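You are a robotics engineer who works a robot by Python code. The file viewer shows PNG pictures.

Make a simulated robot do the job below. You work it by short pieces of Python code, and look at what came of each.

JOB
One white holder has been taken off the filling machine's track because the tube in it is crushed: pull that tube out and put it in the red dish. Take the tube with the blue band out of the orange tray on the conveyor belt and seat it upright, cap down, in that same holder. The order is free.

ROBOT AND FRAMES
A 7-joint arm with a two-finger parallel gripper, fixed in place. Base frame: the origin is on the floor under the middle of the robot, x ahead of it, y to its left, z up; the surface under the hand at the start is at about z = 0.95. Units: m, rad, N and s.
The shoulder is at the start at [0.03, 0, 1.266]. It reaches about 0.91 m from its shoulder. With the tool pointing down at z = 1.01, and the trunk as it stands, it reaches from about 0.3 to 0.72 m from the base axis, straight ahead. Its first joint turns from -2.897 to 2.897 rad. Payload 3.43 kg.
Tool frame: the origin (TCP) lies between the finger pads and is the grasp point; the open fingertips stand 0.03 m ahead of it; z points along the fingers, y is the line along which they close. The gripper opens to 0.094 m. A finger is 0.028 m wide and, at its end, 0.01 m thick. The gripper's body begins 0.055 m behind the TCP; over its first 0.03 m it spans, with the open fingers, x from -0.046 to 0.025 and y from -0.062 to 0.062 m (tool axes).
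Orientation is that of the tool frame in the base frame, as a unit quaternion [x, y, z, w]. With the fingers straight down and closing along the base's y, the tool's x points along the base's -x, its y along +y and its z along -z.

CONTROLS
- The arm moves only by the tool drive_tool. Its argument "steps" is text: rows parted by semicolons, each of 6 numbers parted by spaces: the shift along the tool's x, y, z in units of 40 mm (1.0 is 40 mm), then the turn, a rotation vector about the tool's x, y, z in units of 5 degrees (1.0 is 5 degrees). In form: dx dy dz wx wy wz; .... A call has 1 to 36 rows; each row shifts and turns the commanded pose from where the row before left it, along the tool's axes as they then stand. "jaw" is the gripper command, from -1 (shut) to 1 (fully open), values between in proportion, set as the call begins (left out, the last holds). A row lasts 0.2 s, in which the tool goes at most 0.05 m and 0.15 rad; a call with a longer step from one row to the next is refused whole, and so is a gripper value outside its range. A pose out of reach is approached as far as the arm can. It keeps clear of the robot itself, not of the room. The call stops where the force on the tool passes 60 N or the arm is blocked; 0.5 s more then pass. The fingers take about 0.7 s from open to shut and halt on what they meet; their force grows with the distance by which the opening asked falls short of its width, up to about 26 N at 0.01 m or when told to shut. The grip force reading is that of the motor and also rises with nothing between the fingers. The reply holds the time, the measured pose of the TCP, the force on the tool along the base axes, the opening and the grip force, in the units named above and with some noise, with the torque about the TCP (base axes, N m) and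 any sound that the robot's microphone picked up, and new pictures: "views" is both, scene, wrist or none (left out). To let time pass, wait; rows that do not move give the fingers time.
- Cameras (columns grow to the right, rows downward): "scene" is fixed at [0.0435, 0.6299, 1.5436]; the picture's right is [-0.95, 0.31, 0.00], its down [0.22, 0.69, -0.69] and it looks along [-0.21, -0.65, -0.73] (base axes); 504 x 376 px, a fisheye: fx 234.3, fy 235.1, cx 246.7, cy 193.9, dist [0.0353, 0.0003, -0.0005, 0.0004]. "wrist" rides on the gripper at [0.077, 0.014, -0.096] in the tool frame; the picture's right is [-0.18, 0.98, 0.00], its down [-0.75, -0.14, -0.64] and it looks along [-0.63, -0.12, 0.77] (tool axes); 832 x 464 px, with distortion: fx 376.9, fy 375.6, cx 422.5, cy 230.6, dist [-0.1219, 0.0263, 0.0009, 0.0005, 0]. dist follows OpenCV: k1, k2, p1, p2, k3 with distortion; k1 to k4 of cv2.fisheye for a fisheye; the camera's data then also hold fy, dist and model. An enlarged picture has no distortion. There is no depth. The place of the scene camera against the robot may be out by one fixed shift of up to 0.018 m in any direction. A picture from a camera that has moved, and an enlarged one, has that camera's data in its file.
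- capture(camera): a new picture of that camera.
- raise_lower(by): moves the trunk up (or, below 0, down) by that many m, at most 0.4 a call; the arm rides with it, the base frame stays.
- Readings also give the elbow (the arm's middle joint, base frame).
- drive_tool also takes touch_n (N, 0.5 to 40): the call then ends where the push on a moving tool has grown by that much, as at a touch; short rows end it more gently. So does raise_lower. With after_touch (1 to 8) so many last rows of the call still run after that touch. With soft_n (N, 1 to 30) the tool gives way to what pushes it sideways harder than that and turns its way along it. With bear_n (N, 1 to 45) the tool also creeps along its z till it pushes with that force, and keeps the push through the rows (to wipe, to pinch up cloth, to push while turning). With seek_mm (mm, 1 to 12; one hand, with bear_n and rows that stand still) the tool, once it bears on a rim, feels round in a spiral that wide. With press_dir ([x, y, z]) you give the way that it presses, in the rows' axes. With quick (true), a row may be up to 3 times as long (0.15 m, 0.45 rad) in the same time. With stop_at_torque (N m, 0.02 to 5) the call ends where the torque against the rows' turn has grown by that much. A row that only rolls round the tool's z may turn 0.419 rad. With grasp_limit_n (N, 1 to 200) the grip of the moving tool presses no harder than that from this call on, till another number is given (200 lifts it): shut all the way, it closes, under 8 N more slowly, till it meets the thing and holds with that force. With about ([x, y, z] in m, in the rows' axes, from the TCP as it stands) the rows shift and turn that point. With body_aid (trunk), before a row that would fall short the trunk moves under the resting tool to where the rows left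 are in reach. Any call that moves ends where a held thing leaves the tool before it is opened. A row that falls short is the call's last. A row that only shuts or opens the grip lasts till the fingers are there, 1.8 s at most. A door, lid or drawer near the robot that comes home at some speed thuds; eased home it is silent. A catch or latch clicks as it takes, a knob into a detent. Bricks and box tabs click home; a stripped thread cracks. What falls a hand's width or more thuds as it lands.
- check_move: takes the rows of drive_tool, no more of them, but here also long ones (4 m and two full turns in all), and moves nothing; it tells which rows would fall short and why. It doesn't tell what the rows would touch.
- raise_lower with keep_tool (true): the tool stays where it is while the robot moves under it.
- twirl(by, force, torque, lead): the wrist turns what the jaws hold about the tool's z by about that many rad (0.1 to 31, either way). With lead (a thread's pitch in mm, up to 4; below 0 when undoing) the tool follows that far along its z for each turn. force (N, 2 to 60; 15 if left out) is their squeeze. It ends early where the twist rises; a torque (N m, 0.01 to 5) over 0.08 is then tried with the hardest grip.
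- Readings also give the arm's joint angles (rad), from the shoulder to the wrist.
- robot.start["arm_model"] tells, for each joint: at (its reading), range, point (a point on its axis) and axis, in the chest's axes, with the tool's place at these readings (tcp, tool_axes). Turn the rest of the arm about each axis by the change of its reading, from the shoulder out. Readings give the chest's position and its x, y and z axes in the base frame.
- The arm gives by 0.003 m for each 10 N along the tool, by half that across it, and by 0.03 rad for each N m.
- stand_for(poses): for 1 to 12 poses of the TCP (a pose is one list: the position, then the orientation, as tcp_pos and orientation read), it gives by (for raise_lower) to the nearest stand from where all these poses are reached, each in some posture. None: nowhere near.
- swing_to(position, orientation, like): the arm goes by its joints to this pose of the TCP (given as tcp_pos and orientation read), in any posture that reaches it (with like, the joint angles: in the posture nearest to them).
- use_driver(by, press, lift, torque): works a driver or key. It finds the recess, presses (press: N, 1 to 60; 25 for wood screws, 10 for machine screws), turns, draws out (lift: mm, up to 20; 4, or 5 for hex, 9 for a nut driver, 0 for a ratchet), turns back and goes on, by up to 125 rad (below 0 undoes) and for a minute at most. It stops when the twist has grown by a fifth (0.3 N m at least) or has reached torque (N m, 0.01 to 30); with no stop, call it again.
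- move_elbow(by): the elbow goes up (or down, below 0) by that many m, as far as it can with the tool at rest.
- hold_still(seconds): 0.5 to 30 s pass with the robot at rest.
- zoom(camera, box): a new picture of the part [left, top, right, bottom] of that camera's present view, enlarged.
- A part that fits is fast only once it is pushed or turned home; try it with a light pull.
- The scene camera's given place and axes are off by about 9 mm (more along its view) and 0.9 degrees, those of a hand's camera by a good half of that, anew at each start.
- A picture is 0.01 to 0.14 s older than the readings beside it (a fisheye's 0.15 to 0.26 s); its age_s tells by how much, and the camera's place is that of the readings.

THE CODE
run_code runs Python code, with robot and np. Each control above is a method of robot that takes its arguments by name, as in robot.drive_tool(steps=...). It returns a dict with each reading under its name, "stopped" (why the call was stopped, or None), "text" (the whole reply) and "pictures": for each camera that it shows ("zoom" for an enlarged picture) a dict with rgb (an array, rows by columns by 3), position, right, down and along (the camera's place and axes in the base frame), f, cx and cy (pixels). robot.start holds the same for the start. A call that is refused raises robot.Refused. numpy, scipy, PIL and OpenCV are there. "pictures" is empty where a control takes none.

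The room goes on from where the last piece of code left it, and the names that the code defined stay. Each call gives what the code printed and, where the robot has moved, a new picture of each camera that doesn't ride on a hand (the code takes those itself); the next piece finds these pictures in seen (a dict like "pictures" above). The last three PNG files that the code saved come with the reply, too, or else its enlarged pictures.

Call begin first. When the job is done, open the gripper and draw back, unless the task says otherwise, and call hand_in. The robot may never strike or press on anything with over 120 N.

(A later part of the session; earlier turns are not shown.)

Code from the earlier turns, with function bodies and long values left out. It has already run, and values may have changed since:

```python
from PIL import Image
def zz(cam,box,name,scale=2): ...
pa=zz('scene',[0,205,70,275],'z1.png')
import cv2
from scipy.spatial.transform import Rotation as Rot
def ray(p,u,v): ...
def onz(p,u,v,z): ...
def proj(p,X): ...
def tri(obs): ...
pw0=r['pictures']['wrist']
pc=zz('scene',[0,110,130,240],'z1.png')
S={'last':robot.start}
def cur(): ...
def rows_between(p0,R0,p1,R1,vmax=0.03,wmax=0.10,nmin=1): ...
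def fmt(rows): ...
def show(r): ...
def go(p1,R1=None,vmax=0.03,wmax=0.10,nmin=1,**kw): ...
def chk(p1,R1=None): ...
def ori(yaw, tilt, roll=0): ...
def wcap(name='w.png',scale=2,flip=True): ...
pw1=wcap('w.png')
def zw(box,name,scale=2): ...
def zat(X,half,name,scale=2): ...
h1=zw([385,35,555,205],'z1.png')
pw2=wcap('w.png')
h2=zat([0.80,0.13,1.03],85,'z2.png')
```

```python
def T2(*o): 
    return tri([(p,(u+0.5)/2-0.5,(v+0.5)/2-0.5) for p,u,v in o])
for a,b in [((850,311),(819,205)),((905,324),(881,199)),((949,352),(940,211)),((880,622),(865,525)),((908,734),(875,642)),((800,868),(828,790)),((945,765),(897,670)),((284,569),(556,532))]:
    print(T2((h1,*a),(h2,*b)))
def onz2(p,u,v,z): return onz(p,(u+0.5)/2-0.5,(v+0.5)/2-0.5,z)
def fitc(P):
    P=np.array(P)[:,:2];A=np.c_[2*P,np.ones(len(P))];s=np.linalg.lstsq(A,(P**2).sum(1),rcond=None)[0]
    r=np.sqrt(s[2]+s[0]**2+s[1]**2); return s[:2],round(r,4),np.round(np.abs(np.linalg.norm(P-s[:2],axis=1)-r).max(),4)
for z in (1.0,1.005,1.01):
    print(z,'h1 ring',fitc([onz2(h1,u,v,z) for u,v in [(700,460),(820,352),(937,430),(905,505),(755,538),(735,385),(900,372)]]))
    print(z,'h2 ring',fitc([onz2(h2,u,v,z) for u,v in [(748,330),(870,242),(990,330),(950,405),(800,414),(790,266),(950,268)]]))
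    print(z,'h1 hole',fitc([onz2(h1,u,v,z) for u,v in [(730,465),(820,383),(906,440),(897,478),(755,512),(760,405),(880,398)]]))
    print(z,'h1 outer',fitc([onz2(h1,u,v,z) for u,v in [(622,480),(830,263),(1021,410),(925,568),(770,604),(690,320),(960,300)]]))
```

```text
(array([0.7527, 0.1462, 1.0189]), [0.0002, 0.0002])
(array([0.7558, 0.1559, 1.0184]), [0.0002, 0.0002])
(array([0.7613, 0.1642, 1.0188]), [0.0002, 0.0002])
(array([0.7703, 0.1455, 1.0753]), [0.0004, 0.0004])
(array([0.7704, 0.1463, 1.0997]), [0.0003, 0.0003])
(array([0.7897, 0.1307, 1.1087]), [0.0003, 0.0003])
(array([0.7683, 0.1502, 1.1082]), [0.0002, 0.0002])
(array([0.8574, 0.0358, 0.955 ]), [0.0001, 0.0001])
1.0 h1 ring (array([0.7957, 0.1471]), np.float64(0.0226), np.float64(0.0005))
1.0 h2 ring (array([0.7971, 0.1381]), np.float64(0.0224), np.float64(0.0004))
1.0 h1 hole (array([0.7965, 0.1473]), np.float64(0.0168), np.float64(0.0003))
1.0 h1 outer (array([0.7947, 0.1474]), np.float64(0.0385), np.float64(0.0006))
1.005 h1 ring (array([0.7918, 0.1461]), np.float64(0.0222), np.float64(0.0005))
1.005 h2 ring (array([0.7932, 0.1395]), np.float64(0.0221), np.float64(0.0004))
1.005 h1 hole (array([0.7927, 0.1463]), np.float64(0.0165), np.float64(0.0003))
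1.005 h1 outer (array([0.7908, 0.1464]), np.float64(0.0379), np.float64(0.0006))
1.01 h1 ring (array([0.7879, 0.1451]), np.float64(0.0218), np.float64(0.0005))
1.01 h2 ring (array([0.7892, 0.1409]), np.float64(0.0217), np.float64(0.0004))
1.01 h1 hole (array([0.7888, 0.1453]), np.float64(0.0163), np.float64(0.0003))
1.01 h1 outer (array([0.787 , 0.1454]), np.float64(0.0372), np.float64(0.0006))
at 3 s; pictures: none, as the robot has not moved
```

```python
def zq(X,half):
    p=robot.capture(camera='wrist')['pictures']['wrist']
    u,v=proj(p,X)[0]
    hw=half*832/464
    b=[int(u-hw),int(v-half),int(u+hw),int(v+half)]
    dx=max(0,-b[0])-max(0,b[2]-832); dy=max(0,-b[1])-max(0,b[3]-464)
    b=[b[0]+dx,b[1]+dy,b[2]+dx,b[3]+dy]
    return robot.zoom(camera='wrist',box=b)['pictures']['zoom'],p
HC=np.array([0.781,0.1435,1.018])
views=[]
poses=[([0.66,0.19,1.22],ori(-10,15)),([0.68,0.16,1.20],ori(12,15,35)),([0.68,0.12,1.20],ori(12,15,-35)),([0.70,0.13,1.18],ori(10,20,0)),([0.66,0.04,1.17],ori(25,35,0)),([0.64,0.12,1.15],ori(10,25,0)),([0.66,0.10,1.22],ori(10,0,0)),([0.68,0.12,1.17],ori(10,42,0))]
for P,R in poses:
    r=go(P,R,vmax=0.025,wmax=0.1)
    if r['stopped']: break
    S['last']=robot.hold_still(seconds=0.5)
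    z,p=zq(HC,65)
    views.append((z,p,S['last']))
def ortho(p,c,half,res=0.0002):
    n=int(2*half/res); xs=(np.arange(n)-(n-1)/2)*res
    X,Y=np.meshgrid(c[0]+xs,c[1]-xs)
    uv=proj(p,np.c_[X.ravel(),Y.ravel(),np.full(X.size,c[2])]).reshape(n,n,2).astype(np.float32)
    return cv2.remap(p['rgb'],uv[...,0],uv[...,1],cv2.INTER_CUBIC)
ims=[ortho(z,HC,0.04) for z,_,_ in views]
Image.fromarray(np.vstack([np.hstack(ims[:4]),np.hstack(ims[4:8])])).save('o.png')
ims=[cv2.resize(p['rgb'],(624,348)) for _,p,_ in views]
Image.fromarray(np.vstack([np.hstack(ims[i:i+2]) for i in range(0,8,2)])).save('m.png')
```

```text
t 4.0 pos [0.6589 0.1918 1.2196] z [ 0.2562 -0.0502 -0.9653] y [ 0.1734  0.9848 -0.0051] F [-0.2, -1.0, 0.1] M [-0.02, 0.0, 0.01] w 0.0939 g 0.0 stop None
   q [-0.387, 0.78, -0.096, 1.143, -0.075, 0.993, 0.536] elbow [0.2931, 0.1022, 1.4993] chest z 1.2657
   > joints allow a turn about the tool's z of: [2.967, -4.014]
t 5.7 pos [0.6786 0.1591 1.1985] z [ 0.2546  0.0571 -0.9654] y [0.3736 0.9149 0.1527] F [0.0, 0.2, 0.8] M [-0.01, 0.02, -0.03] w 0.0939 g 0.0 stop None
   q [-0.283, 0.81, -0.073, 1.15, 0.058, 0.922, 0.616] elbow [0.31, 0.0778, 1.4887] chest z 1.2657
   > joints allow a turn about the tool's z of: [2.793, -4.014]
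t 9.4 pos [0.6804 0.1203 1.1995] z [ 0.2568  0.0557 -0.9649] y [-0.7127  0.6852 -0.1501] F [-0.3, 1.2, -0.1] M [-0.03, 0.04, -0.03] w 0.0939 g 0.1 stop None
   q [-0.07, 0.794, 0.201, 1.192, -0.178, 0.906, -0.538] elbow [0.313, 0.0287, 1.4941] chest z 1.2657
   > joints allow a turn about the tool's z of: [4.014, -2.793]
t 11.8 pos [0.701  0.1314 1.1803] z [ 0.3351  0.0587 -0.9403] y [-0.172   0.9851  0.0002] F [0.3, -0.1, -0.5] M [-0.03, 0.01, -0.03] w 0.0939 g 0.0 stop None
   q [-0.171, 0.829, 0.042, 1.183, -0.056, 0.782, 0.054] elbow [0.321, 0.0523, 1.4844] chest z 1.2657
   > joints allow a turn about the tool's z of: [3.491, -3.491]
t 13.9 pos [0.6597 0.0377 1.1686] z [ 0.5191  0.234  -0.822 ] y [-0.4196  0.9077 -0.0066] F [0.2, -0.3, -0.5] M [0.02, 0.01, 0.02] w 0.0939 g 0.1 stop None
   q [0.319, 0.682, 0.422, 1.658, 0.026, 0.293, -0.515] elbow [0.2782, -0.062, 1.5238] chest z 1.2657
   > joints allow a turn about the tool's z of: [4.363, -3.491]
t 15.8 pos [0.6417 0.1192 1.1511] z [ 0.4182  0.0801 -0.9048] y [-0.1768  0.9842  0.0054] F [-0.1, -0.7, 0.1] M [-0.01, 0.01, 0.0] w 0.0939 g 0.1 stop None
   q [-0.202, 0.672, -0.01, 1.604, 0.003, 0.426, 0.017] elbow [0.2792, 0.048, 1.5251] chest z 1.2657
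   > joints allow a turn about the tool's z of: [3.84, -3.84]
t 17.8 pos [0.6573 0.1027 1.223 ] z [-0.0058 -0.0025 -1.    ] y [-0.1753  0.9845 -0.0015] F [0.0, 0.0, 0.2] M [0.01, 0.05, -0.02] w 0.0939 g 0.1 stop None
   q [-0.164, 0.866, -0.005, 0.949, 0.002, 1.332, -0.017] elbow [0.3281, 0.0496, 1.4717] chest z 1.2657
   > joints allow a turn about the tool's z of: [3.316, -3.316]
t 20.5 pos [0.6804 0.1205 1.17  ] z [ 0.6595  0.1118 -0.7434] y [-0.1714  0.9852 -0.0039] F [0.2, -0.3, -0.2] M [0.01, 0.01, 0.0] w 0.0939 g 0.1 stop None
   q [-0.202, 0.667, -0.021, 1.67, 0.002, 0.072, 0.012] elbow [0.2817, 0.0479, 1.5253] chest z 1.2657
   > joints allow a turn about the tool's z of: [4.189, -4.189]
at 21 s; pictures: scene, o.png, m.png
```

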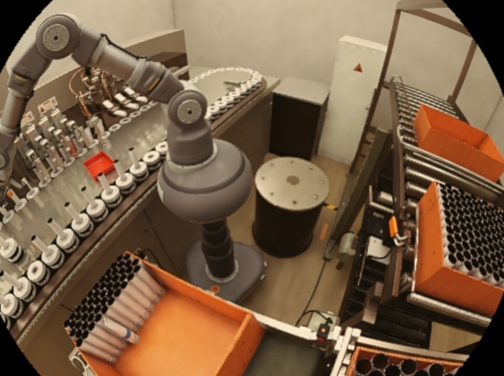

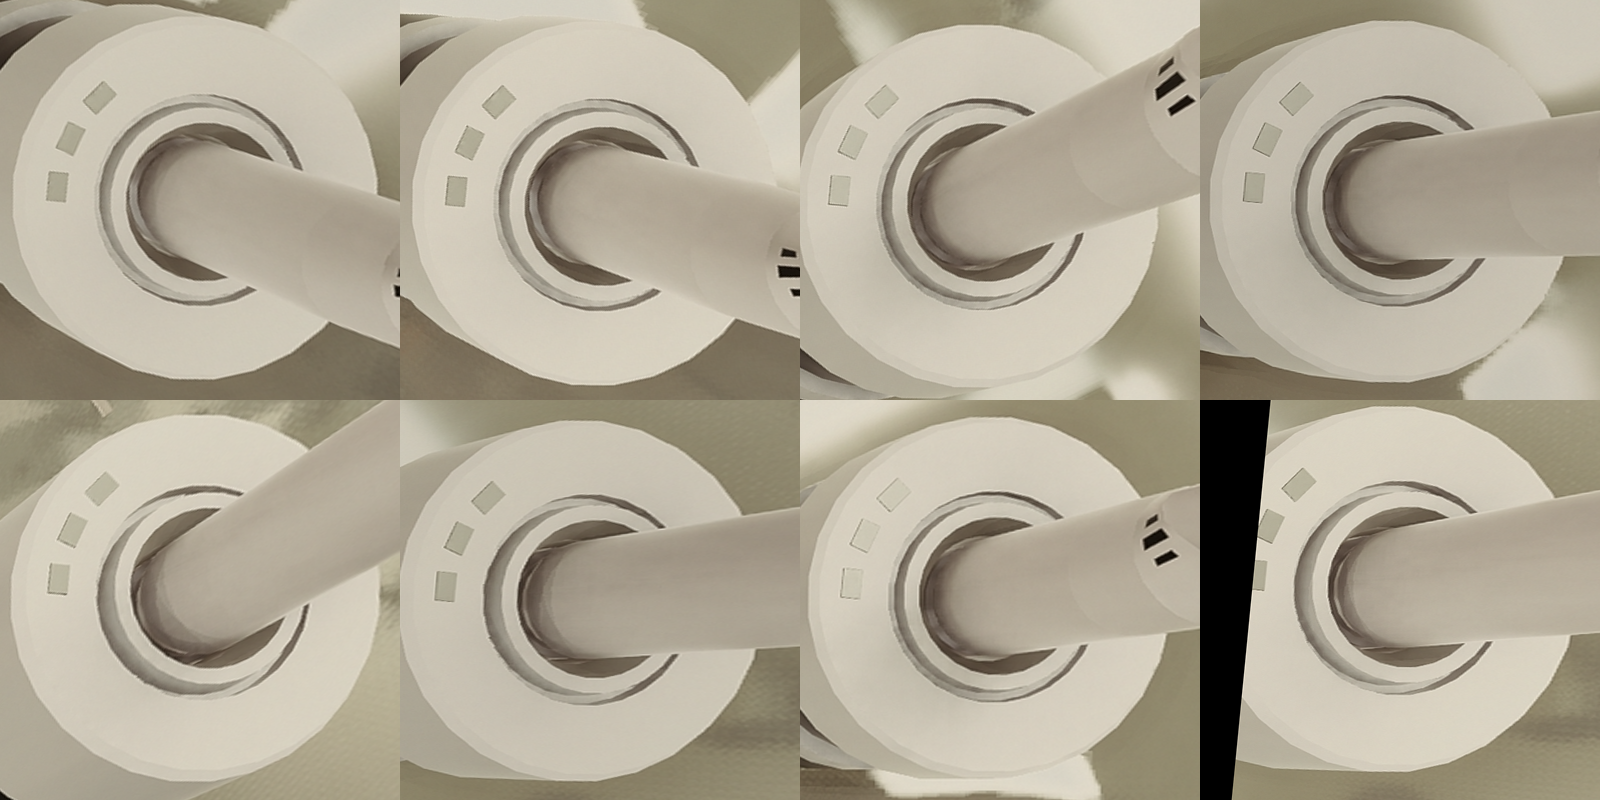

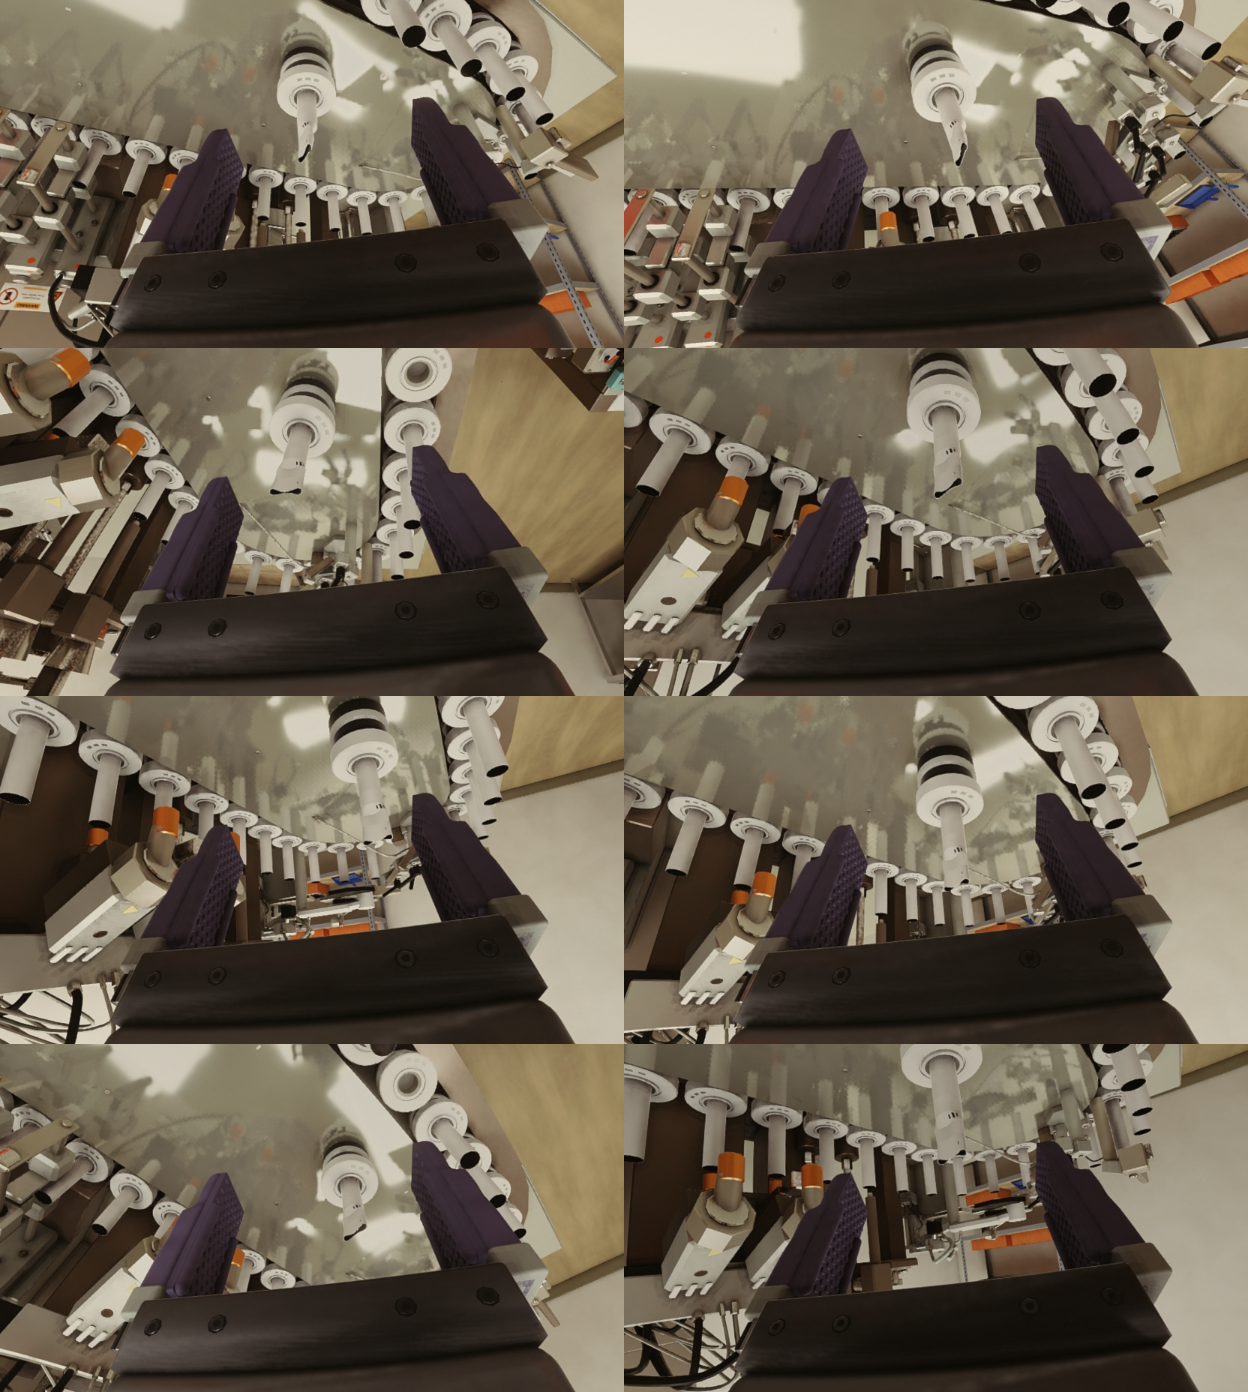

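```python
from scipy.optimize import least_squares
picks=[[(57,186),(70,138),(99,97)],[(455,191),(469,143),(498,102)],[(839,190),(852,142),(881,101)],[(1253,187),(1267,139),(1296,99)],
[(58,579),(71,530),(101,489)],[(445,586),(458,538),(488,498)],[(851,583),(864,535),(893,495)],[None,None,(1298,484)]]
obs=[]  # (pic, pointid, u,v, weight)
for i,pk in enumerate(picks):
    z=views[i][0]
    for j,a in enumerate(pk):
        if a is None: continue
        u=a[0]%400; v=a[1]%400
        X=np.array([HC[0]+(u-199.5)*0.0002,HC[1]-(v-199.5)*0.0002,HC[2]])
        uv=proj(z,X)[0]; obs.append((z,j,uv[0],uv[1],i))
for z,lst,i in [(h1,[(850,311),(905,324),(949,352)],8),(h2,[(819,205),(881,199),(940,211)],9)]:
    for j,(u,v) in enumerate(lst): obs.append((z,j,(u+.5)/2-.5,(v+.5)/2-.5,i))
# SIFT tracks on whole pictures
full=[v[1] for v in views]+[pw1,pw2,pw0]
mask=np.ones((464,832),np.uint8)*255
cv2.fillPoly(mask,[np.array([[130,464],[150,330],[275,165],[310,165],[335,230],[315,330],[570,295],[545,125],[590,122],[640,165],[745,290],[775,464]])],0)
sift=cv2.SIFT_create(contrastThreshold=0.02)
ft=[sift.detectAndCompute(cv2.cvtColor(p['rgb'],cv2.COLOR_RGB2GRAY),mask) for p in full]
bf=cv2.BFMatcher()
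pairs=[]
for a in range(len(full)):
    for b in range(a+1,len(full)):
        for m,n in bf.knnMatch(ft[a][1],ft[b][1],k=2):
            if m.distance<0.7*n.distance:
                ua=ft[a][0][m.queryIdx].pt; ub=ft[b][0][m.trainIdx].pt
                X,e=tri([(full[a],*ua),(full[b],*ub)])
                dist=np.linalg.norm(X-full[a]['position'])
                if e[0]<0.004*dist/0.4 and 0.93<X[2]<1.4 and 0.15<dist<0.8 and (X-full[a]['position'])@full[a]['along']>0: pairs.append((a,b,ua,ub,X))
print(len(pairs))
def camR(p): 
    M=np.c_[p['right'],p['down'],p['along']]; U,_,Vt=np.linalg.svd(M); return U@Vt
def nrm(p,u,v):
    o,d=ray(p,u,v); return camR(p).T@d
PA=[(a,b,nrm(full[a],*ua),nrm(full[b],*ub)) for a,b,ua,ub,X in pairs]
OB=[(camR(z),np.array(z['position']),j,nrm(z,u,v),i) for z,j,u,v,i in obs]
FR=[camR(p) for p in full]; FP=[np.array(p['position']) for p in full]
ia=np.array([x[0] for x in PA]); ib=np.array([x[1] for x in PA]); da=np.array([x[2] for x in PA]); db=np.array([x[3] for x in PA])
FR=np.array(FR);FP=np.array(FP)
def res(x,use=True):
    t=x[:3];dR=Rot.from_rotvec(x[3:6]).as_matrix();P=x[6:15].reshape(3,3)
    out=[]
    for R,o,j,d,i in OB:
        v=P[j]-(o+R@t); v/=np.linalg.norm(v); c=(R@dR).T@v
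        out+=list((c[:2]/c[2]-d[:2]/d[2])/0.002)
    if use:
        A=np.einsum('nij,nj->ni',FR[ia]@dR,da);B=np.einsum('nij,nj->ni',FR[ib]@dR,db)
        bl=(FP[ib]+FR[ib]@t)-(FP[ia]+FR[ia]@t); bl/=np.linalg.norm(bl,axis=1)[:,None]
        n=np.cross(bl,A); n/=np.linalg.norm(n,axis=1)[:,None]
        out+=list((n*B).sum(1)/0.004)
    out+=list(t/0.004)+list(x[3:6]/0.007)
    return np.array(out)
x0=np.r_[np.zeros(6),0.7527,0.1462,1.0189,0.7558,0.1559,1.0184,0.7613,0.1642,1.0188]
for use in (False,True):
    s=least_squares(res,x0,args=(use,),loss='soft_l1')
    cov=np.linalg.inv(s.jac.T@s.jac)
    print(use,s.x[:3],np.degrees(s.x[3:6]),s.x[6:].reshape(3,3),np.sqrt(np.diag(cov))[:6],'rms',np.sqrt((res(x0,use)**2).mean()),np.sqrt((s.fun**2).mean()))
    print(s.fun[:2*len(OB)].round(1))
```

```text
1451
False [-0.0008  0.0048 -0.0023] [ 0.6898 -0.222  -0.5872] [[0.7504 0.1432 1.0191]
 [0.7531 0.153  1.019 ]
 [0.7591 0.1614 1.0185]] [0.0016 0.0026 0.0012 0.007  0.0044 0.0048] rms 2.250394365446249 1.0251458365007127
[-0.1  0.3 -0.   0.3  0.2  0.1  1.3  0.8  1.3  0.6  1.4  0.4  0.5  1.
  0.5  1.   0.5  0.9  0.5 -0.7  0.6 -0.9  1.1 -1.  -0.4 -0.6 -0.6 -0.5
 -0.3 -0.9 -0.5  1.6 -0.5  1.6 -0.   1.1 -1.5  0.1 -1.4  0.3 -1.   0.3
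 -4.5  0.7  0.3 -0.9  0.4 -1.1  0.3 -1.1 -0.3 -1.1 -0.6 -1.1 -0.4 -1.3]
True [ 0.0006 -0.0023 -0.0044] [ 0.1144 -0.206  -0.7081] [[0.7495 0.1451 1.0136]
 [0.7523 0.1549 1.0134]
 [0.7581 0.1634 1.0134]] [0.0006 0.0008 0.0005 0.0015 0.0014 0.001 ] rms 1.4291935311608783 1.2359436293636639
[ 0.1 -0.6  0.3 -0.5  0.4 -0.5 -0.6  0.4 -0.6  0.3 -0.5  0.3  2.9  4.
  2.6  4.   2.7  3.8  1.   0.7  1.   0.6  1.6  0.5 -0.7 -1.  -0.9 -0.9
 -0.4 -1.  -0.5  0.9 -0.5  1.   0.   0.7 -1.7  0.9 -1.7  1.1 -1.3  1.
 -4.   0.2  0.2 -0.7  0.2 -0.8  0.2 -0.7 -0.2 -2.  -0.4 -1.9 -0.3 -2. ]
at 21 s; pictures: none, as the robot has not moved
```

```python
L=[]
for k in range(6):
    r=robot.hold_still(seconds=0.5); S['last']=r
    p=robot.capture(camera='wrist')['pictures']['wrist']
    Rt=Rot.from_quat(r['orientation'])
    print(r['tcp_pos'],r['orientation'],p['position'],p['along'],Rt.inv().apply(p['position']-np.array(r['tcp_pos'])),r['contact_force'])
NV=11
def res2(x):
    t=x[:3];dR=Rot.from_rotvec(x[3:6]).as_matrix();P=x[6:15].reshape(3,3);e=x[15:].reshape(NV,6)
    eR=Rot.from_rotvec(e[:,3:]).as_matrix()
    out=[]
    for R,o,j,d,i in OB:
        R=eR[i]@R
        v=P[j]-(o+e[i,:3]+R@t); v/=np.linalg.norm(v); c=(R@dR).T@v
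        out+=list((c[:2]/c[2]-d[:2]/d[2])/0.0007)
    F=eR@FR; Q=FP+e[:,:3]+F@t
    A=np.einsum('nij,nj->ni',F[ia]@dR,da);B=np.einsum('nij,nj->ni',F[ib]@dR,db)
    bl=Q[ib]-Q[ia]; bl/=np.linalg.norm(bl,axis=1)[:,None]
    n=np.cross(bl,A); n/=np.linalg.norm(n,axis=1)[:,None]
    r_=(n*B).sum(1)/0.002
    out+=list(np.sign(r_)*np.sqrt(np.log1p(r_**2)))
    out+=list(t/0.004)+list(x[3:6]/0.007)+list((e/np.array([.0006]*3+[.002]*3)).ravel())
    return np.array(out)
s=least_squares(res2,np.r_[x0,np.zeros(NV*6)],x_scale=0.001)
cov=np.linalg.inv(s.jac.T@s.jac)
print(s.x[:3],np.degrees(s.x[3:6]),s.x[6:15].reshape(3,3),np.sqrt(np.diag(cov))[:15])
print(s.x[15:].reshape(NV,6)); print(s.fun[:2*len(OB)].round(1))
```

```text
[0.6803, 0.1205, 1.1698] [-0.081, 0.93, 0.029, 0.357] [0.5571 0.1152 1.1903] [ 0.9877  0.0554 -0.1464] [ 0.0771  0.0158 -0.0971] [0.1, 0.1, 0.0]
[0.6803, 0.1205, 1.1698] [-0.081, 0.93, 0.029, 0.357] [0.5571 0.1152 1.1903] [ 0.9877  0.0554 -0.1464] [ 0.0771  0.0158 -0.0971] [-0.2, -0.2, 0.5]
[0.6803, 0.1205, 1.1698] [-0.081, 0.93, 0.029, 0.357] [0.5571 0.1152 1.1903] [ 0.9877  0.0553 -0.1464] [ 0.0771  0.0158 -0.0971] [0.1, -0.2, 0.4]
[0.6803, 0.1205, 1.1698] [-0.081, 0.93, 0.029, 0.357] [0.5571 0.1152 1.1903] [ 0.9877  0.0554 -0.1464] [ 0.0771  0.0158 -0.0971] [-0.2, 0.1, 0.4]
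[0.6803, 0.1205, 1.1698] [-0.081, 0.93, 0.029, 0.357] [0.5571 0.1152 1.1903] [ 0.9877  0.0554 -0.1464] [ 0.0771  0.0158 -0.0971] [-0.6, -0.3, -0.6]
[0.6803, 0.1205, 1.1698] [-0.081, 0.93, 0.029, 0.357] [0.5571 0.1152 1.1903] [ 0.9877  0.0553 -0.1464] [ 0.0771  0.0158 -0.0971] [0.0, -0.3, 0.2]
[-0.0038 -0.0009 -0.002 ] [ 0.1342  0.1778 -0.3842] [[0.7503 0.143  1.0156]
 [0.753  0.1528 1.0156]
 [0.7587 0.161  1.0156]] [0.0008 0.001  0.0012 0.0023 0.0021 0.0021 0.0008 0.0008 0.0013 0.0008
 0.0008 0.0013 0.0008 0.0008 0.0013]
[[-0.0003  0.0004  0.0001 -0.0007 -0.0013 -0.0015]
 [ 0.0008 -0.0002  0.0001  0.0002 -0.001   0.    ]
 [ 0.0001  0.0009 -0.0002  0.0008 -0.      0.0019]
 [-0.0008  0.0003  0.0003  0.0013 -0.0017  0.0003]
 [-0.0004 -0.0001 -0.0008  0.0004  0.0007 -0.0005]
 [-0.0001 -0.0001  0.0005 -0.0004 -0.0015  0.0004]
 [-0.0003 -0.0006  0.0007 -0.001  -0.0009 -0.0011]
 [ 0.0008 -0.0009 -0.0006 -0.0016  0.0005 -0.0014]
 [ 0.001   0.0006 -0.     -0.0018  0.0045 -0.0001]
 [-0.0006 -0.0006 -0.0002  0.002   0.0006  0.0001]
 [-0.0002  0.0002  0.0001  0.0007  0.0003  0.0018]]
[-0.1 -0.5  0.3 -0.3  0.  -0.   0.1  0.4  0.1 -0.2 -0.   0.2  0.4 -0.
  0.1  0.4 -0.2  0.4 -0.2  0.2  0.  -0.4  0.7 -0.3  0.1 -0.2 -0.5  0.1
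  0.2 -0.  -0.2  0.1 -0.2  0.3  0.5 -0.1 -0.3 -0.1 -0.2  0.2  0.3  0.3
 -0.6 -0.6  0.2  0.2  0.5 -0.2 -0.3  0.5  0.3  0.2 -0.5  0.2 -0.8  0.4]
at 24 s; pictures: scene
```

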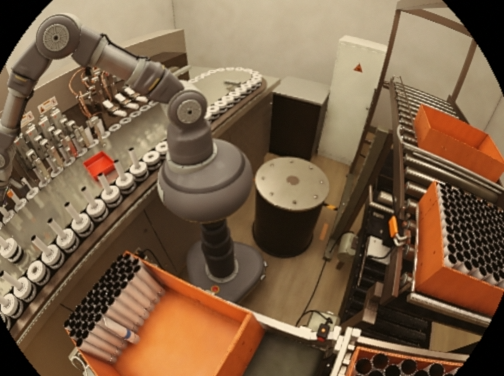

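```python
CT=s.x[:3].copy(); CR=Rot.from_rotvec(s.x[3:6]).as_matrix()
def cor(p):
    q=dict(p);R=camR(p);q['position']=np.array(p['position'])+R@CT;R=R@CR
    q['right'],q['down'],q['along']=R.T; return q
# camera in tool frame, averaged
ts=[];Rs=[]
for z,p,r in views:
    Rt=Rot.from_quat(r['orientation']); ts.append(Rt.inv().apply(p['position']-np.array(r['tcp_pos']))); Rs.append(Rt.inv()*Rot.from_matrix(camR(p)))
print(np.array(ts)); 
cam_t=np.mean(ts,0); cam_R=Rot.concatenate(Rs).mean().as_matrix(); print(cam_R.T)
def intool(p,c=True):
    q=dict(p);q['position']=cam_t;q['right'],q['down'],q['along']=cam_R.T
    return cor(q) if c else q
f1=zw([250,150,370,260],'z1.png',1); f2=zw([510,110,630,240],'z2.png',1)
```

```text
[[ 0.0763  0.0144 -0.0955]
 [ 0.0769  0.0165 -0.0973]
 [ 0.0772  0.0136 -0.0961]
 [ 0.0754  0.0138 -0.0955]
 [ 0.0742  0.0149 -0.0963]
 [ 0.0754  0.0164 -0.0953]
 [ 0.0754  0.0149 -0.0949]
 [ 0.0771  0.0158 -0.0971]]
[[-0.1839  0.9829  0.0003]
 [-0.7536 -0.1408 -0.642 ]
 [-0.6311 -0.1183  0.7667]]
z1.png (461, 832, 3) 1525.6 883.3 338.5 [0.5571 0.1152 1.1903]
z2.png (461, 832, 3) 1266.5 -98.7 428.1 [0.5571 0.1152 1.1903]
at 24 s; pictures: z1.png, z2.png
```

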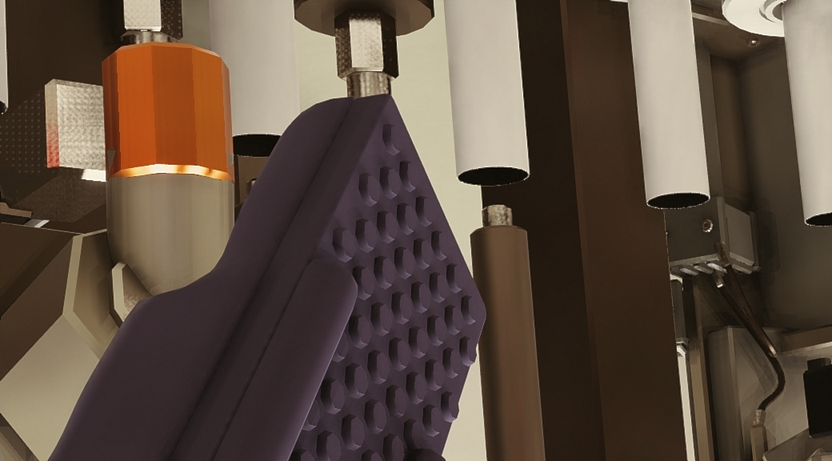

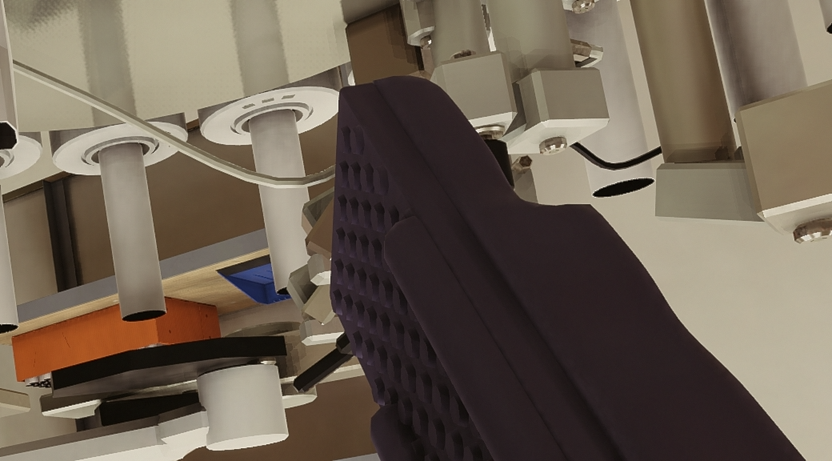

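```python
cam_t=np.array([0.077,0.014,-0.096])
for c in (False,True):
    for a,b in [((391,95),(340,90)),((485,315),(331,300))]:
        o,d1=ray(intool(f1,c),*a); o,d2=ray(intool(f2,c),*b)
        # points with same x,z and 0.094 apart in y
        A=np.c_[-d1,d2]; k,rr,_,_=np.linalg.lstsq(A,np.array([0,0.094,0]),rcond=None)
        print(c,o+k[0]*d1,o+k[1]*d2)
for z,p,r in views:
    Rt=Rot.from_quat(r['orientation']); print(np.degrees((Rt.inv()*Rot.from_matrix(camR(p))*Rot.from_matrix(cam_R).inv()).as_rotvec()))
```

```text
False [ 0.012  -0.0455  0.0291] [0.0114 0.0485 0.0288]
False [-0.0146 -0.0458  0.0285] [-0.0151  0.0482  0.0281]
True [ 0.0146 -0.0485  0.0282] [0.0145 0.0455 0.0282]
True [-0.012  -0.0486  0.0276] [-0.012   0.0454  0.0276]
[-0.0765 -0.0159  0.0065]
[ 0.0838 -0.0279  0.0911]
[0.0272 0.0977 0.0286]
[0.1551 0.1225 0.0258]
[-0.0291 -0.0461  0.0055]
[0.0999 0.0698 0.0104]
[-0.0287 -0.1221 -0.0712]
[-0.2318 -0.078  -0.0968]
at 24 s; pictures: none, as the robot has not moved
```

```python
FO=[(nrm(f1,391,95),1,-1),(nrm(f2,340,90),1,1),(nrm(f1,485,315),-1,-1),(nrm(f2,331,300),-1,1)]
def res3(x):
    out=list(res2(x[:-3])); t=x[:3];dR=Rot.from_rotvec(x[3:6]).as_matrix(); w,zt,hy=x[-3:]
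    for d,sx,sy in FO:
        c=(cam_R@dR).T@(np.array([sx*w,sy*hy,zt])-(cam_t+cam_R@t))
        out+=list((c[:2]/c[2]-d[:2]/d[2])/0.002)
    out+=[(zt-0.029)/0.0015,(hy-0.047)/0.0007]
    return np.array(out)
s3=least_squares(res3,np.r_[s.x,0.0133,0.029,0.047],x_scale=0.001)
print(s3.x[:3],np.degrees(s3.x[3:6]),s3.x[6:15].reshape(3,3),s3.x[-3:],s3.fun[-10:])
CT=s3.x[:3].copy(); CR=Rot.from_rotvec(s3.x[3:6]).as_matrix()
zt=s3.x[8]
for p,pts in [(h1,[(700,460),(820,352),(937,430),(905,505),(755,538),(735,385),(900,372)]),(h2,[(748,330),(870,242),(990,330),(950,405),(800,414),(790,266),(950,268)])]:
    print(fitc([onz2(cor(p),u,v,zt) for u,v in pts]))
print(T2((cor(h1),284,569),(cor(h2),556,532)))
print(T2((cor(h1),800,868),(cor(h2),828,790)),T2((cor(h1),945,765),(cor(h2),897,670)))
```

```text
[-0.0021 -0.0009 -0.0013] [ 0.1354  0.1767 -0.3531] [[0.7504 0.1446 1.0161]
 [0.7531 0.1544 1.016 ]
 [0.7588 0.1626 1.0161]] [0.0135 0.0292 0.0473] [-0.1806  0.4138  0.2129 -0.1366  0.8737 -0.051   0.0815 -0.1131  0.1533
  0.3917]
(array([0.7801, 0.1421]), np.float64(0.0213), np.float64(0.0005))
(array([0.7814, 0.142 ]), np.float64(0.0211), np.float64(0.0004))
(array([0.8575, 0.034 , 0.9519]), [0.0001, 0.0001])
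(array([0.7889, 0.1296, 1.1069]), [0.0003, 0.0003]) (array([0.7672, 0.1492, 1.1063]), [0.0003, 0.0003])
at 24 s; pictures: none, as the robot has not moved
```

```python
HC=np.array([0.7795,0.142,1.016])
go([0.60,0.05,1.22],ori(5,10))
go([0.42,-0.12,1.21],ori(-40,0))
d1=wcap('w.png')
go([0.36,-0.22,1.20],ori(-15,0))
d2=wcap('w2.png')
```

```text
t 25.8 pos [0.5999 0.0495 1.2173] z [ 0.1784  0.0238 -0.9837] y [-0.089  0.996  0.008] F [-0.2, 1.0, 0.1] M [-0.01, 0.0, 0.02] w 0.0939 g 0.1 stop None
   q [-0.093, 0.559, -0.014, 1.532, 0.019, 0.869, -0.017] elbow [0.2512, 0.0178, 1.5535] chest z 1.2657
   > joints allow a turn about the tool's z of: [3.665, -3.665]
t 28.0 pos [ 0.4177 -0.1212  1.2122] z [-0.0002 -0.0063 -1.    ] y [ 0.646   0.7633 -0.0049] F [0.3, 0.3, 0.3] M [0.03, -0.03, -0.02] w 0.0939 g 0.0 stop None
   q [0.072, 0.264, -0.262, 2.028, 0.084, 0.859, 0.323] elbow [0.1609, -0.0193, 1.6075] chest z 1.2657
   > joints allow a turn about the tool's z of: [3.665, -3.491]
t 29.6 pos [ 0.3623 -0.2177  1.1988] z [ 0.0003  0.002  -1.    ] y [0.25   0.9682 0.002 ] F [0.5, 0.4, 0.2] M [0.01, -0.01, -0.01] w 0.0939 g 0.1 stop None
   q [0.354, 0.264, -0.26, 2.073, 0.094, 0.819, -0.414] elbow [0.1462, -0.0549, 1.6091] chest z 1.2657
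   > joints allow a turn about the tool's z of: [4.363, -2.793]
at 30 s; pictures: scene, w.png, w2.png
```

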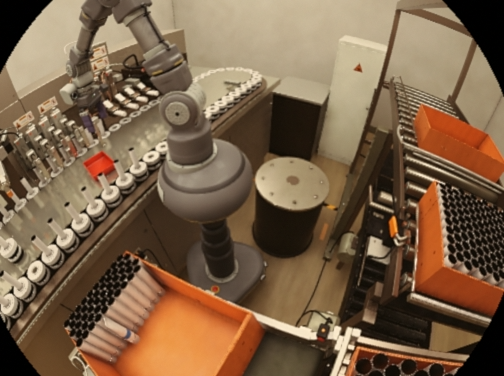

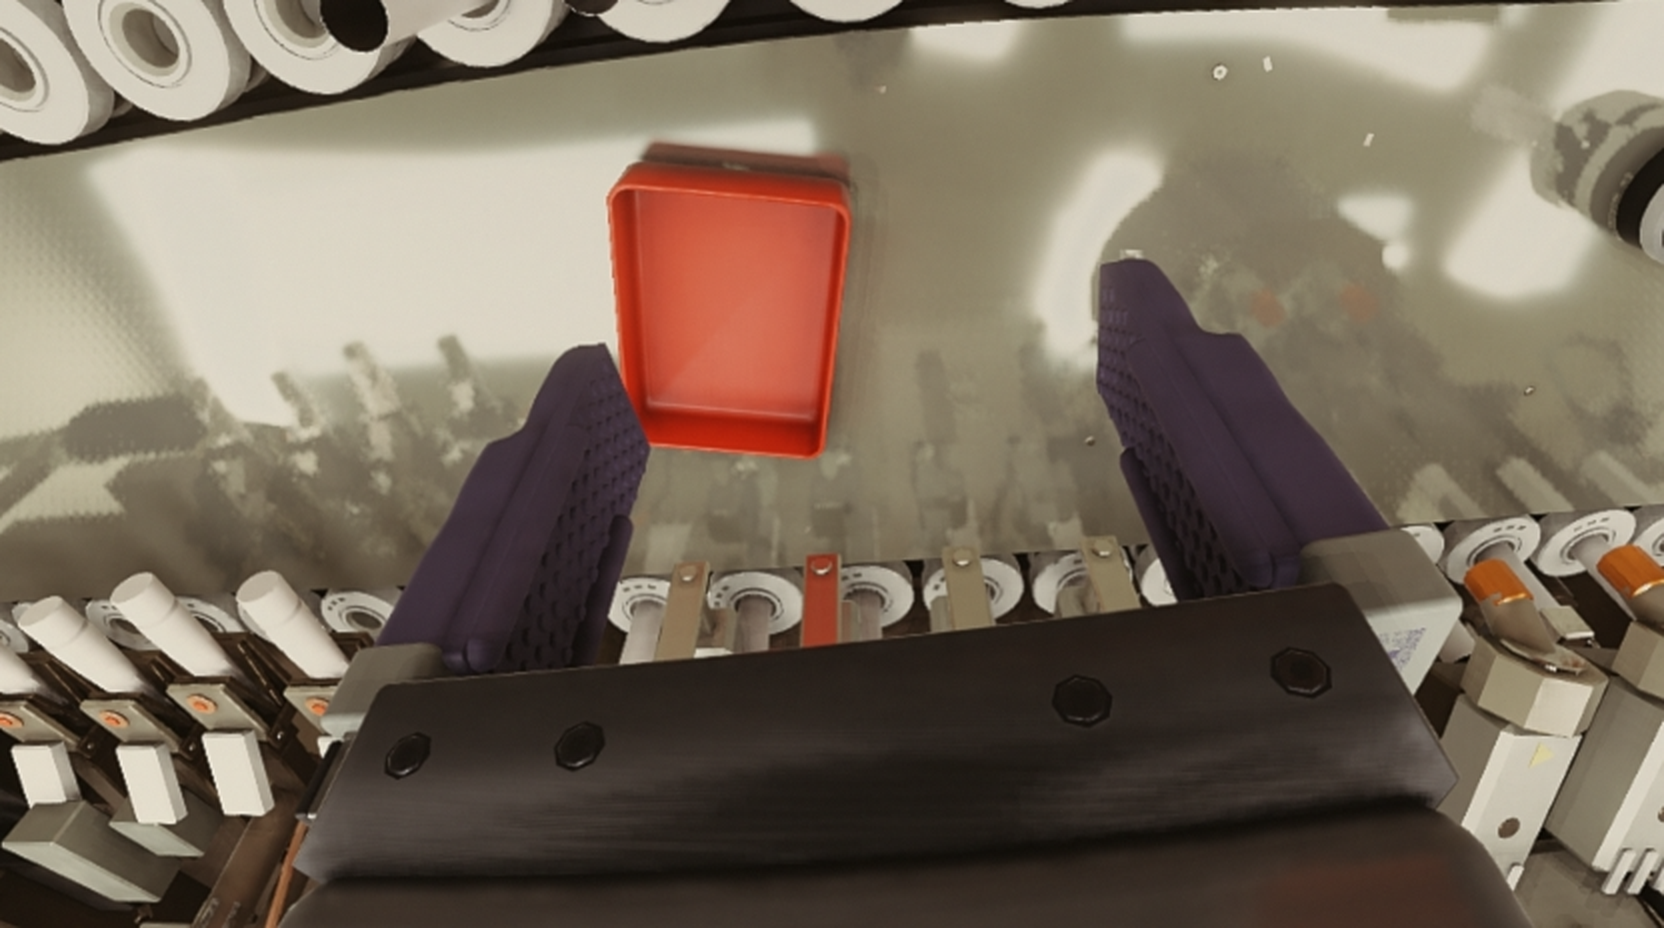

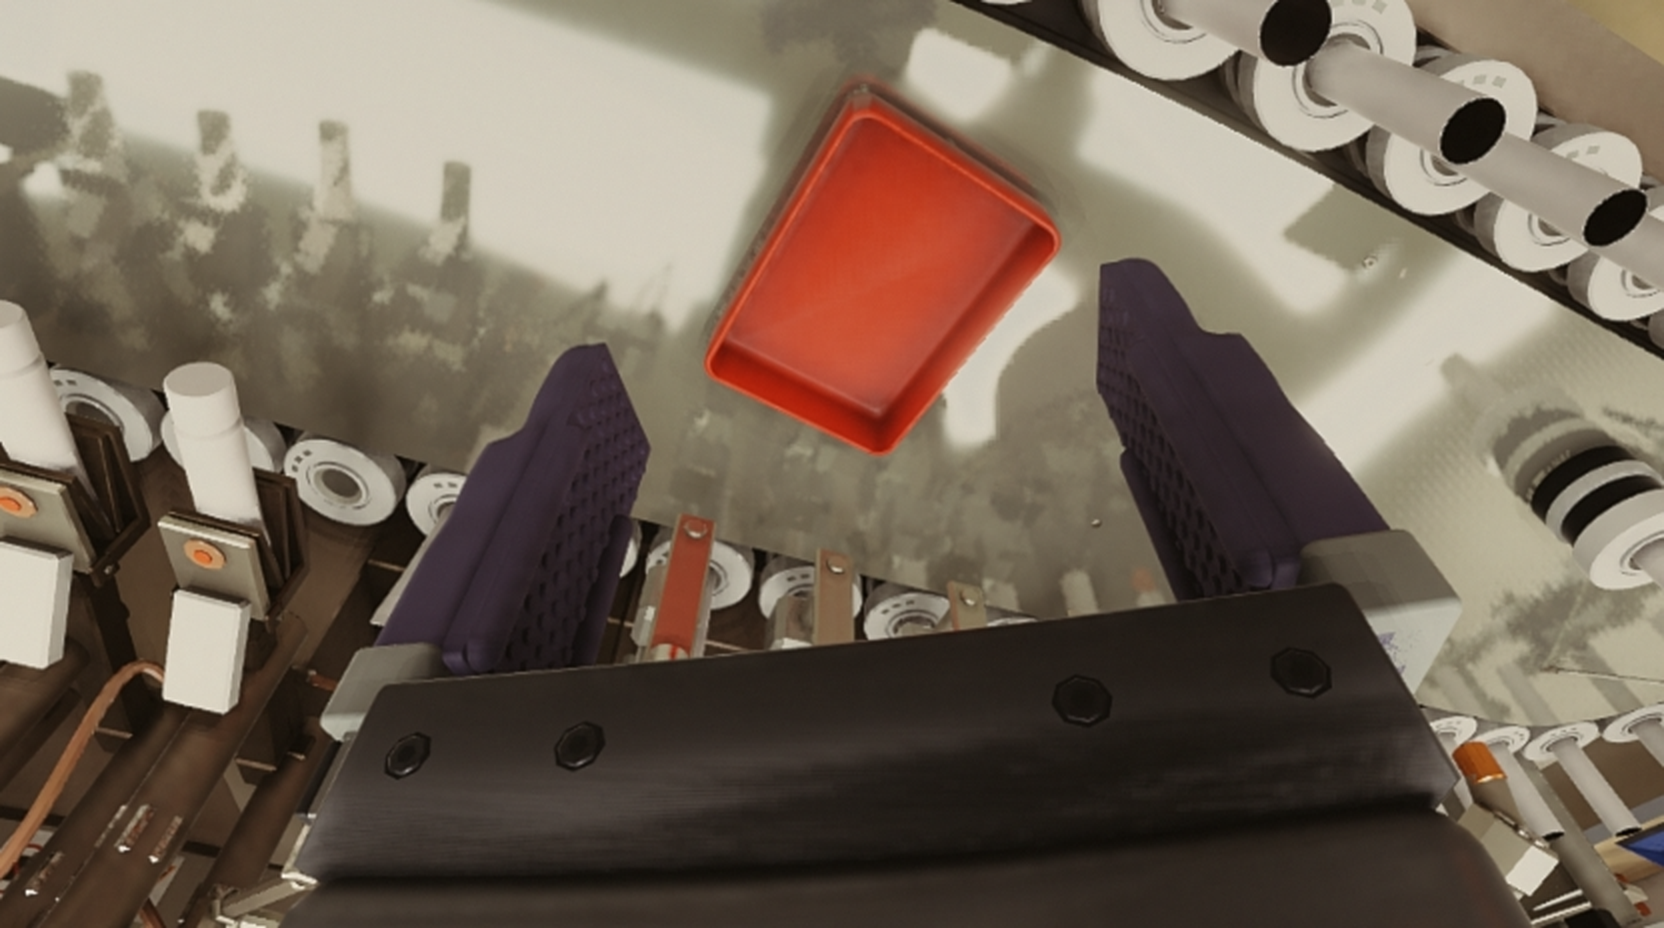

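```python
c1,c2=cor(d1),cor(d2)
for n,a,b in [('c near-left',(614,192),(862,113)),('c near-right',(846,206),(1058,240)),('c far-right',(820,456),(878,453)),('red lever',(822,565),(696,527)),('lever2',(962,556),(836,565)),('white tube',(262,592),(200,383))]:
    print(n,T2((c1,*a),(c2,*b)))
C=np.array([onz2(c2,u,v,0.983) for u,v in [(860,105),(1064,238),(880,458),(702,366)]]); print(C, C.mean(0), np.linalg.norm(C-np.roll(C,1,0),axis=1))
print(np.degrees(np.arctan2(*(C[2]-C[1])[1::-1])),np.degrees(np.arctan2(*(C[3]-C[0])[1::-1])))
print('floor',[onz2(c1,u,v,0.953) for u,v in [(640,195),(835,210),(812,420),(648,405)]])
print('tubes',[onz2(c2,u,v,1.044) for u,v in [(1295,30),(1473,130),(1615,217)]],onz2(c1,354,20,1.044))
Image.fromarray(np.hstack([ortho(c,[0.45,-0.22,0.983],0.2,0.0005) for c in (c1,c2)])).save('o.png')
```

```text
c near-left (array([ 0.3622, -0.2121,  0.9907]), [0.0013, 0.0013])
c near-right (array([ 0.4462, -0.1563,  0.9857]), [0.0023, 0.0023])
c far-right (array([ 0.5262, -0.2763,  0.9833]), [0.0008, 0.0008])
red lever (array([ 0.7673, -0.5946,  0.6942]), [0.0076, 0.0076])
lever2 (array([ 0.8819, -0.4735,  0.7006]), [0.0057, 0.0057])
white tube (array([ 0.3159, -0.4554,  1.0849]), [0.0006, 0.0006])
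[[ 0.3619 -0.2129  0.983 ]
 [ 0.4499 -0.1544  0.983 ]
 [ 0.531  -0.2773  0.983 ]
 [ 0.4407 -0.3331  0.983 ]] [ 0.4459 -0.2444  0.983 ] [0.1437 0.1056 0.1472 0.1062]
-56.594936547427054 -56.788837947660696
floor [array([ 0.3713, -0.2228,  0.953 ]), array([ 0.4494, -0.1695,  0.953 ]), array([ 0.5197, -0.2773,  0.953 ]), array([ 0.439 , -0.3297,  0.953 ])]
tubes [array([ 0.3801, -0.074 ,  1.044 ]), array([ 0.4357, -0.0171,  1.044 ]), array([0.4923, 0.0393, 1.044 ])] [ 0.2628 -0.1871  1.044 ]
at 30 s; pictures: o.png
```

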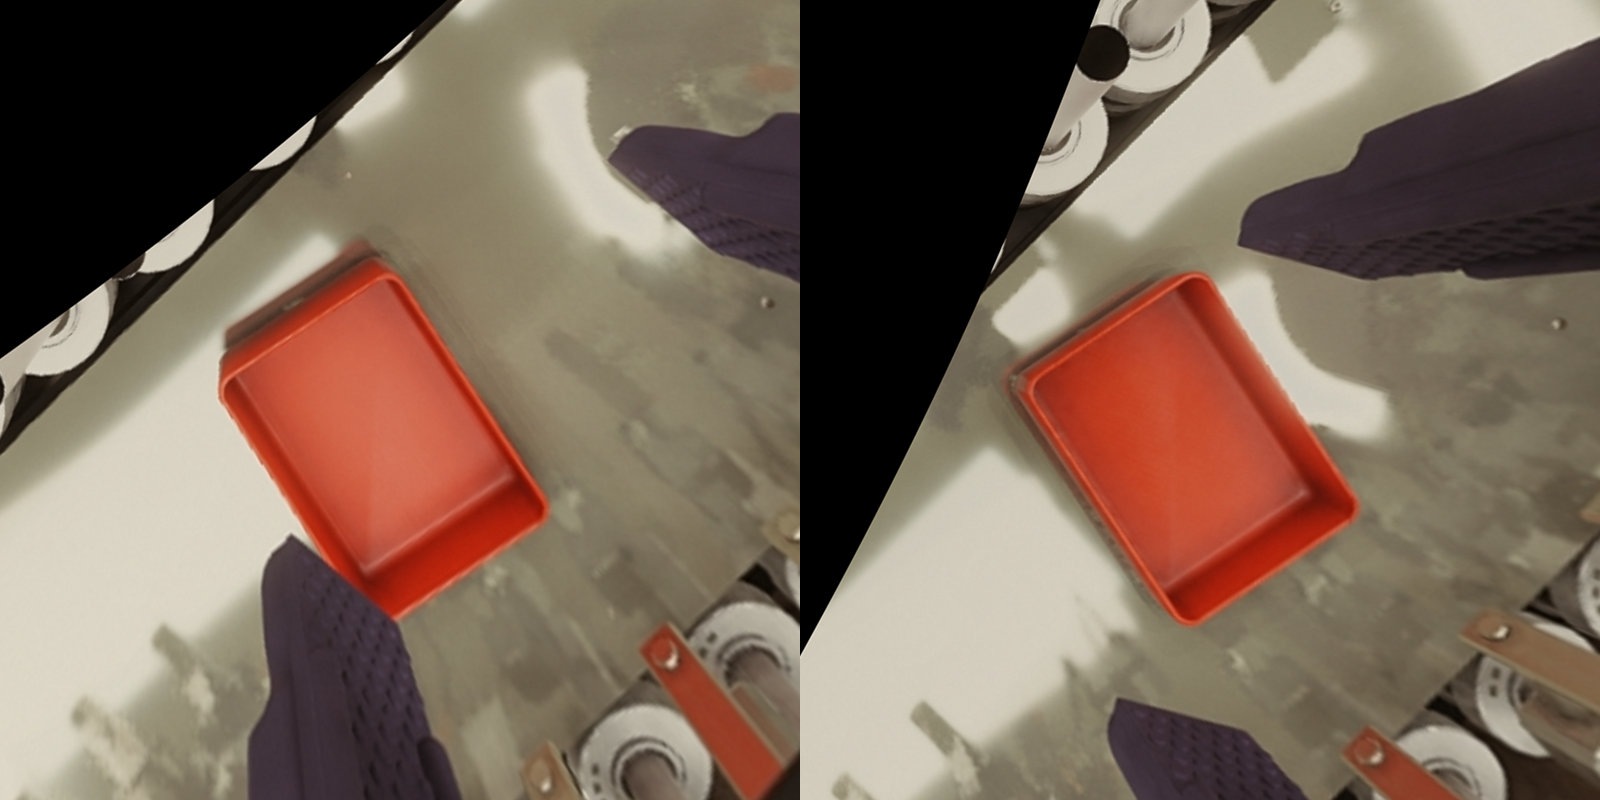

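```python
for n,a,b in [('lever0',(688,573),(696,527)),('lever1',(822,565),(836,565)),('lever2',(962,556),(968,597))]:
    print(n,T2((c1,*a),(c2,*b)))
go([0.45,0.0,1.23],ori(0,0))
go([0.38,0.25,1.24],ori(30,0))
go([0.26,0.39,1.23],ori(45,0))
b1=wcap('w.png')
```

```text
lever0 (array([ 0.5042, -0.3697,  1.0198]), [0.0009, 0.0009])
lever1 (array([ 0.5613, -0.3171,  1.0177]), [0.0016, 0.0016])
lever2 (array([ 0.6189, -0.2617,  1.016 ]), [0.0015, 0.0015])
t 32.0 pos [ 0.4484 -0.0029  1.2315] z [-0.002  0.004 -1.   ] y [0.01   0.9999 0.004 ] F [0.3, -0.3, 0.4] M [0.0, 0.0, 0.0] w 0.0939 g 0.0 stop None
   q [-0.033, 0.255, -0.051, 1.962, 0.021, 0.929, -0.019] elbow [0.1549, 0.0013, 1.6075] chest z 1.2657
   > joints allow a turn about the tool's z of: [4.014, -3.142]
t 34.4 pos [0.3792 0.2495 1.2382] z [ 0.001  -0.0039 -1.    ] y [-0.5057  0.8627 -0.0039] F [1.3, -0.2, 0.1] M [0.01, -0.02, 0.01] w 0.0939 g 0.0 stop None
   q [-0.431, 0.278, 0.223, 1.916, -0.079, 0.956, 0.164] elbow [0.1488, 0.0615, 1.6075] chest z 1.2657
   > joints allow a turn about the tool's z of: [2.967, -4.014]
t 36.4 pos [0.2608 0.3901 1.2335] z [ 0.0015 -0.0037 -1.    ] y [-0.703   0.7112 -0.0037] F [-0.4, 0.2, -0.6] M [-0.02, 0.0, -0.04] w 0.0939 g 0.1 stop None
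   q [-0.737, 0.353, 0.368, 1.836, -0.155, 0.983, 0.391] elbow [0.1385, 0.1146, 1.5944] chest z 1.2657
   > joints allow a turn about the tool's z of: [2.793, -4.189]
at 36 s; pictures: scene, w.png
```

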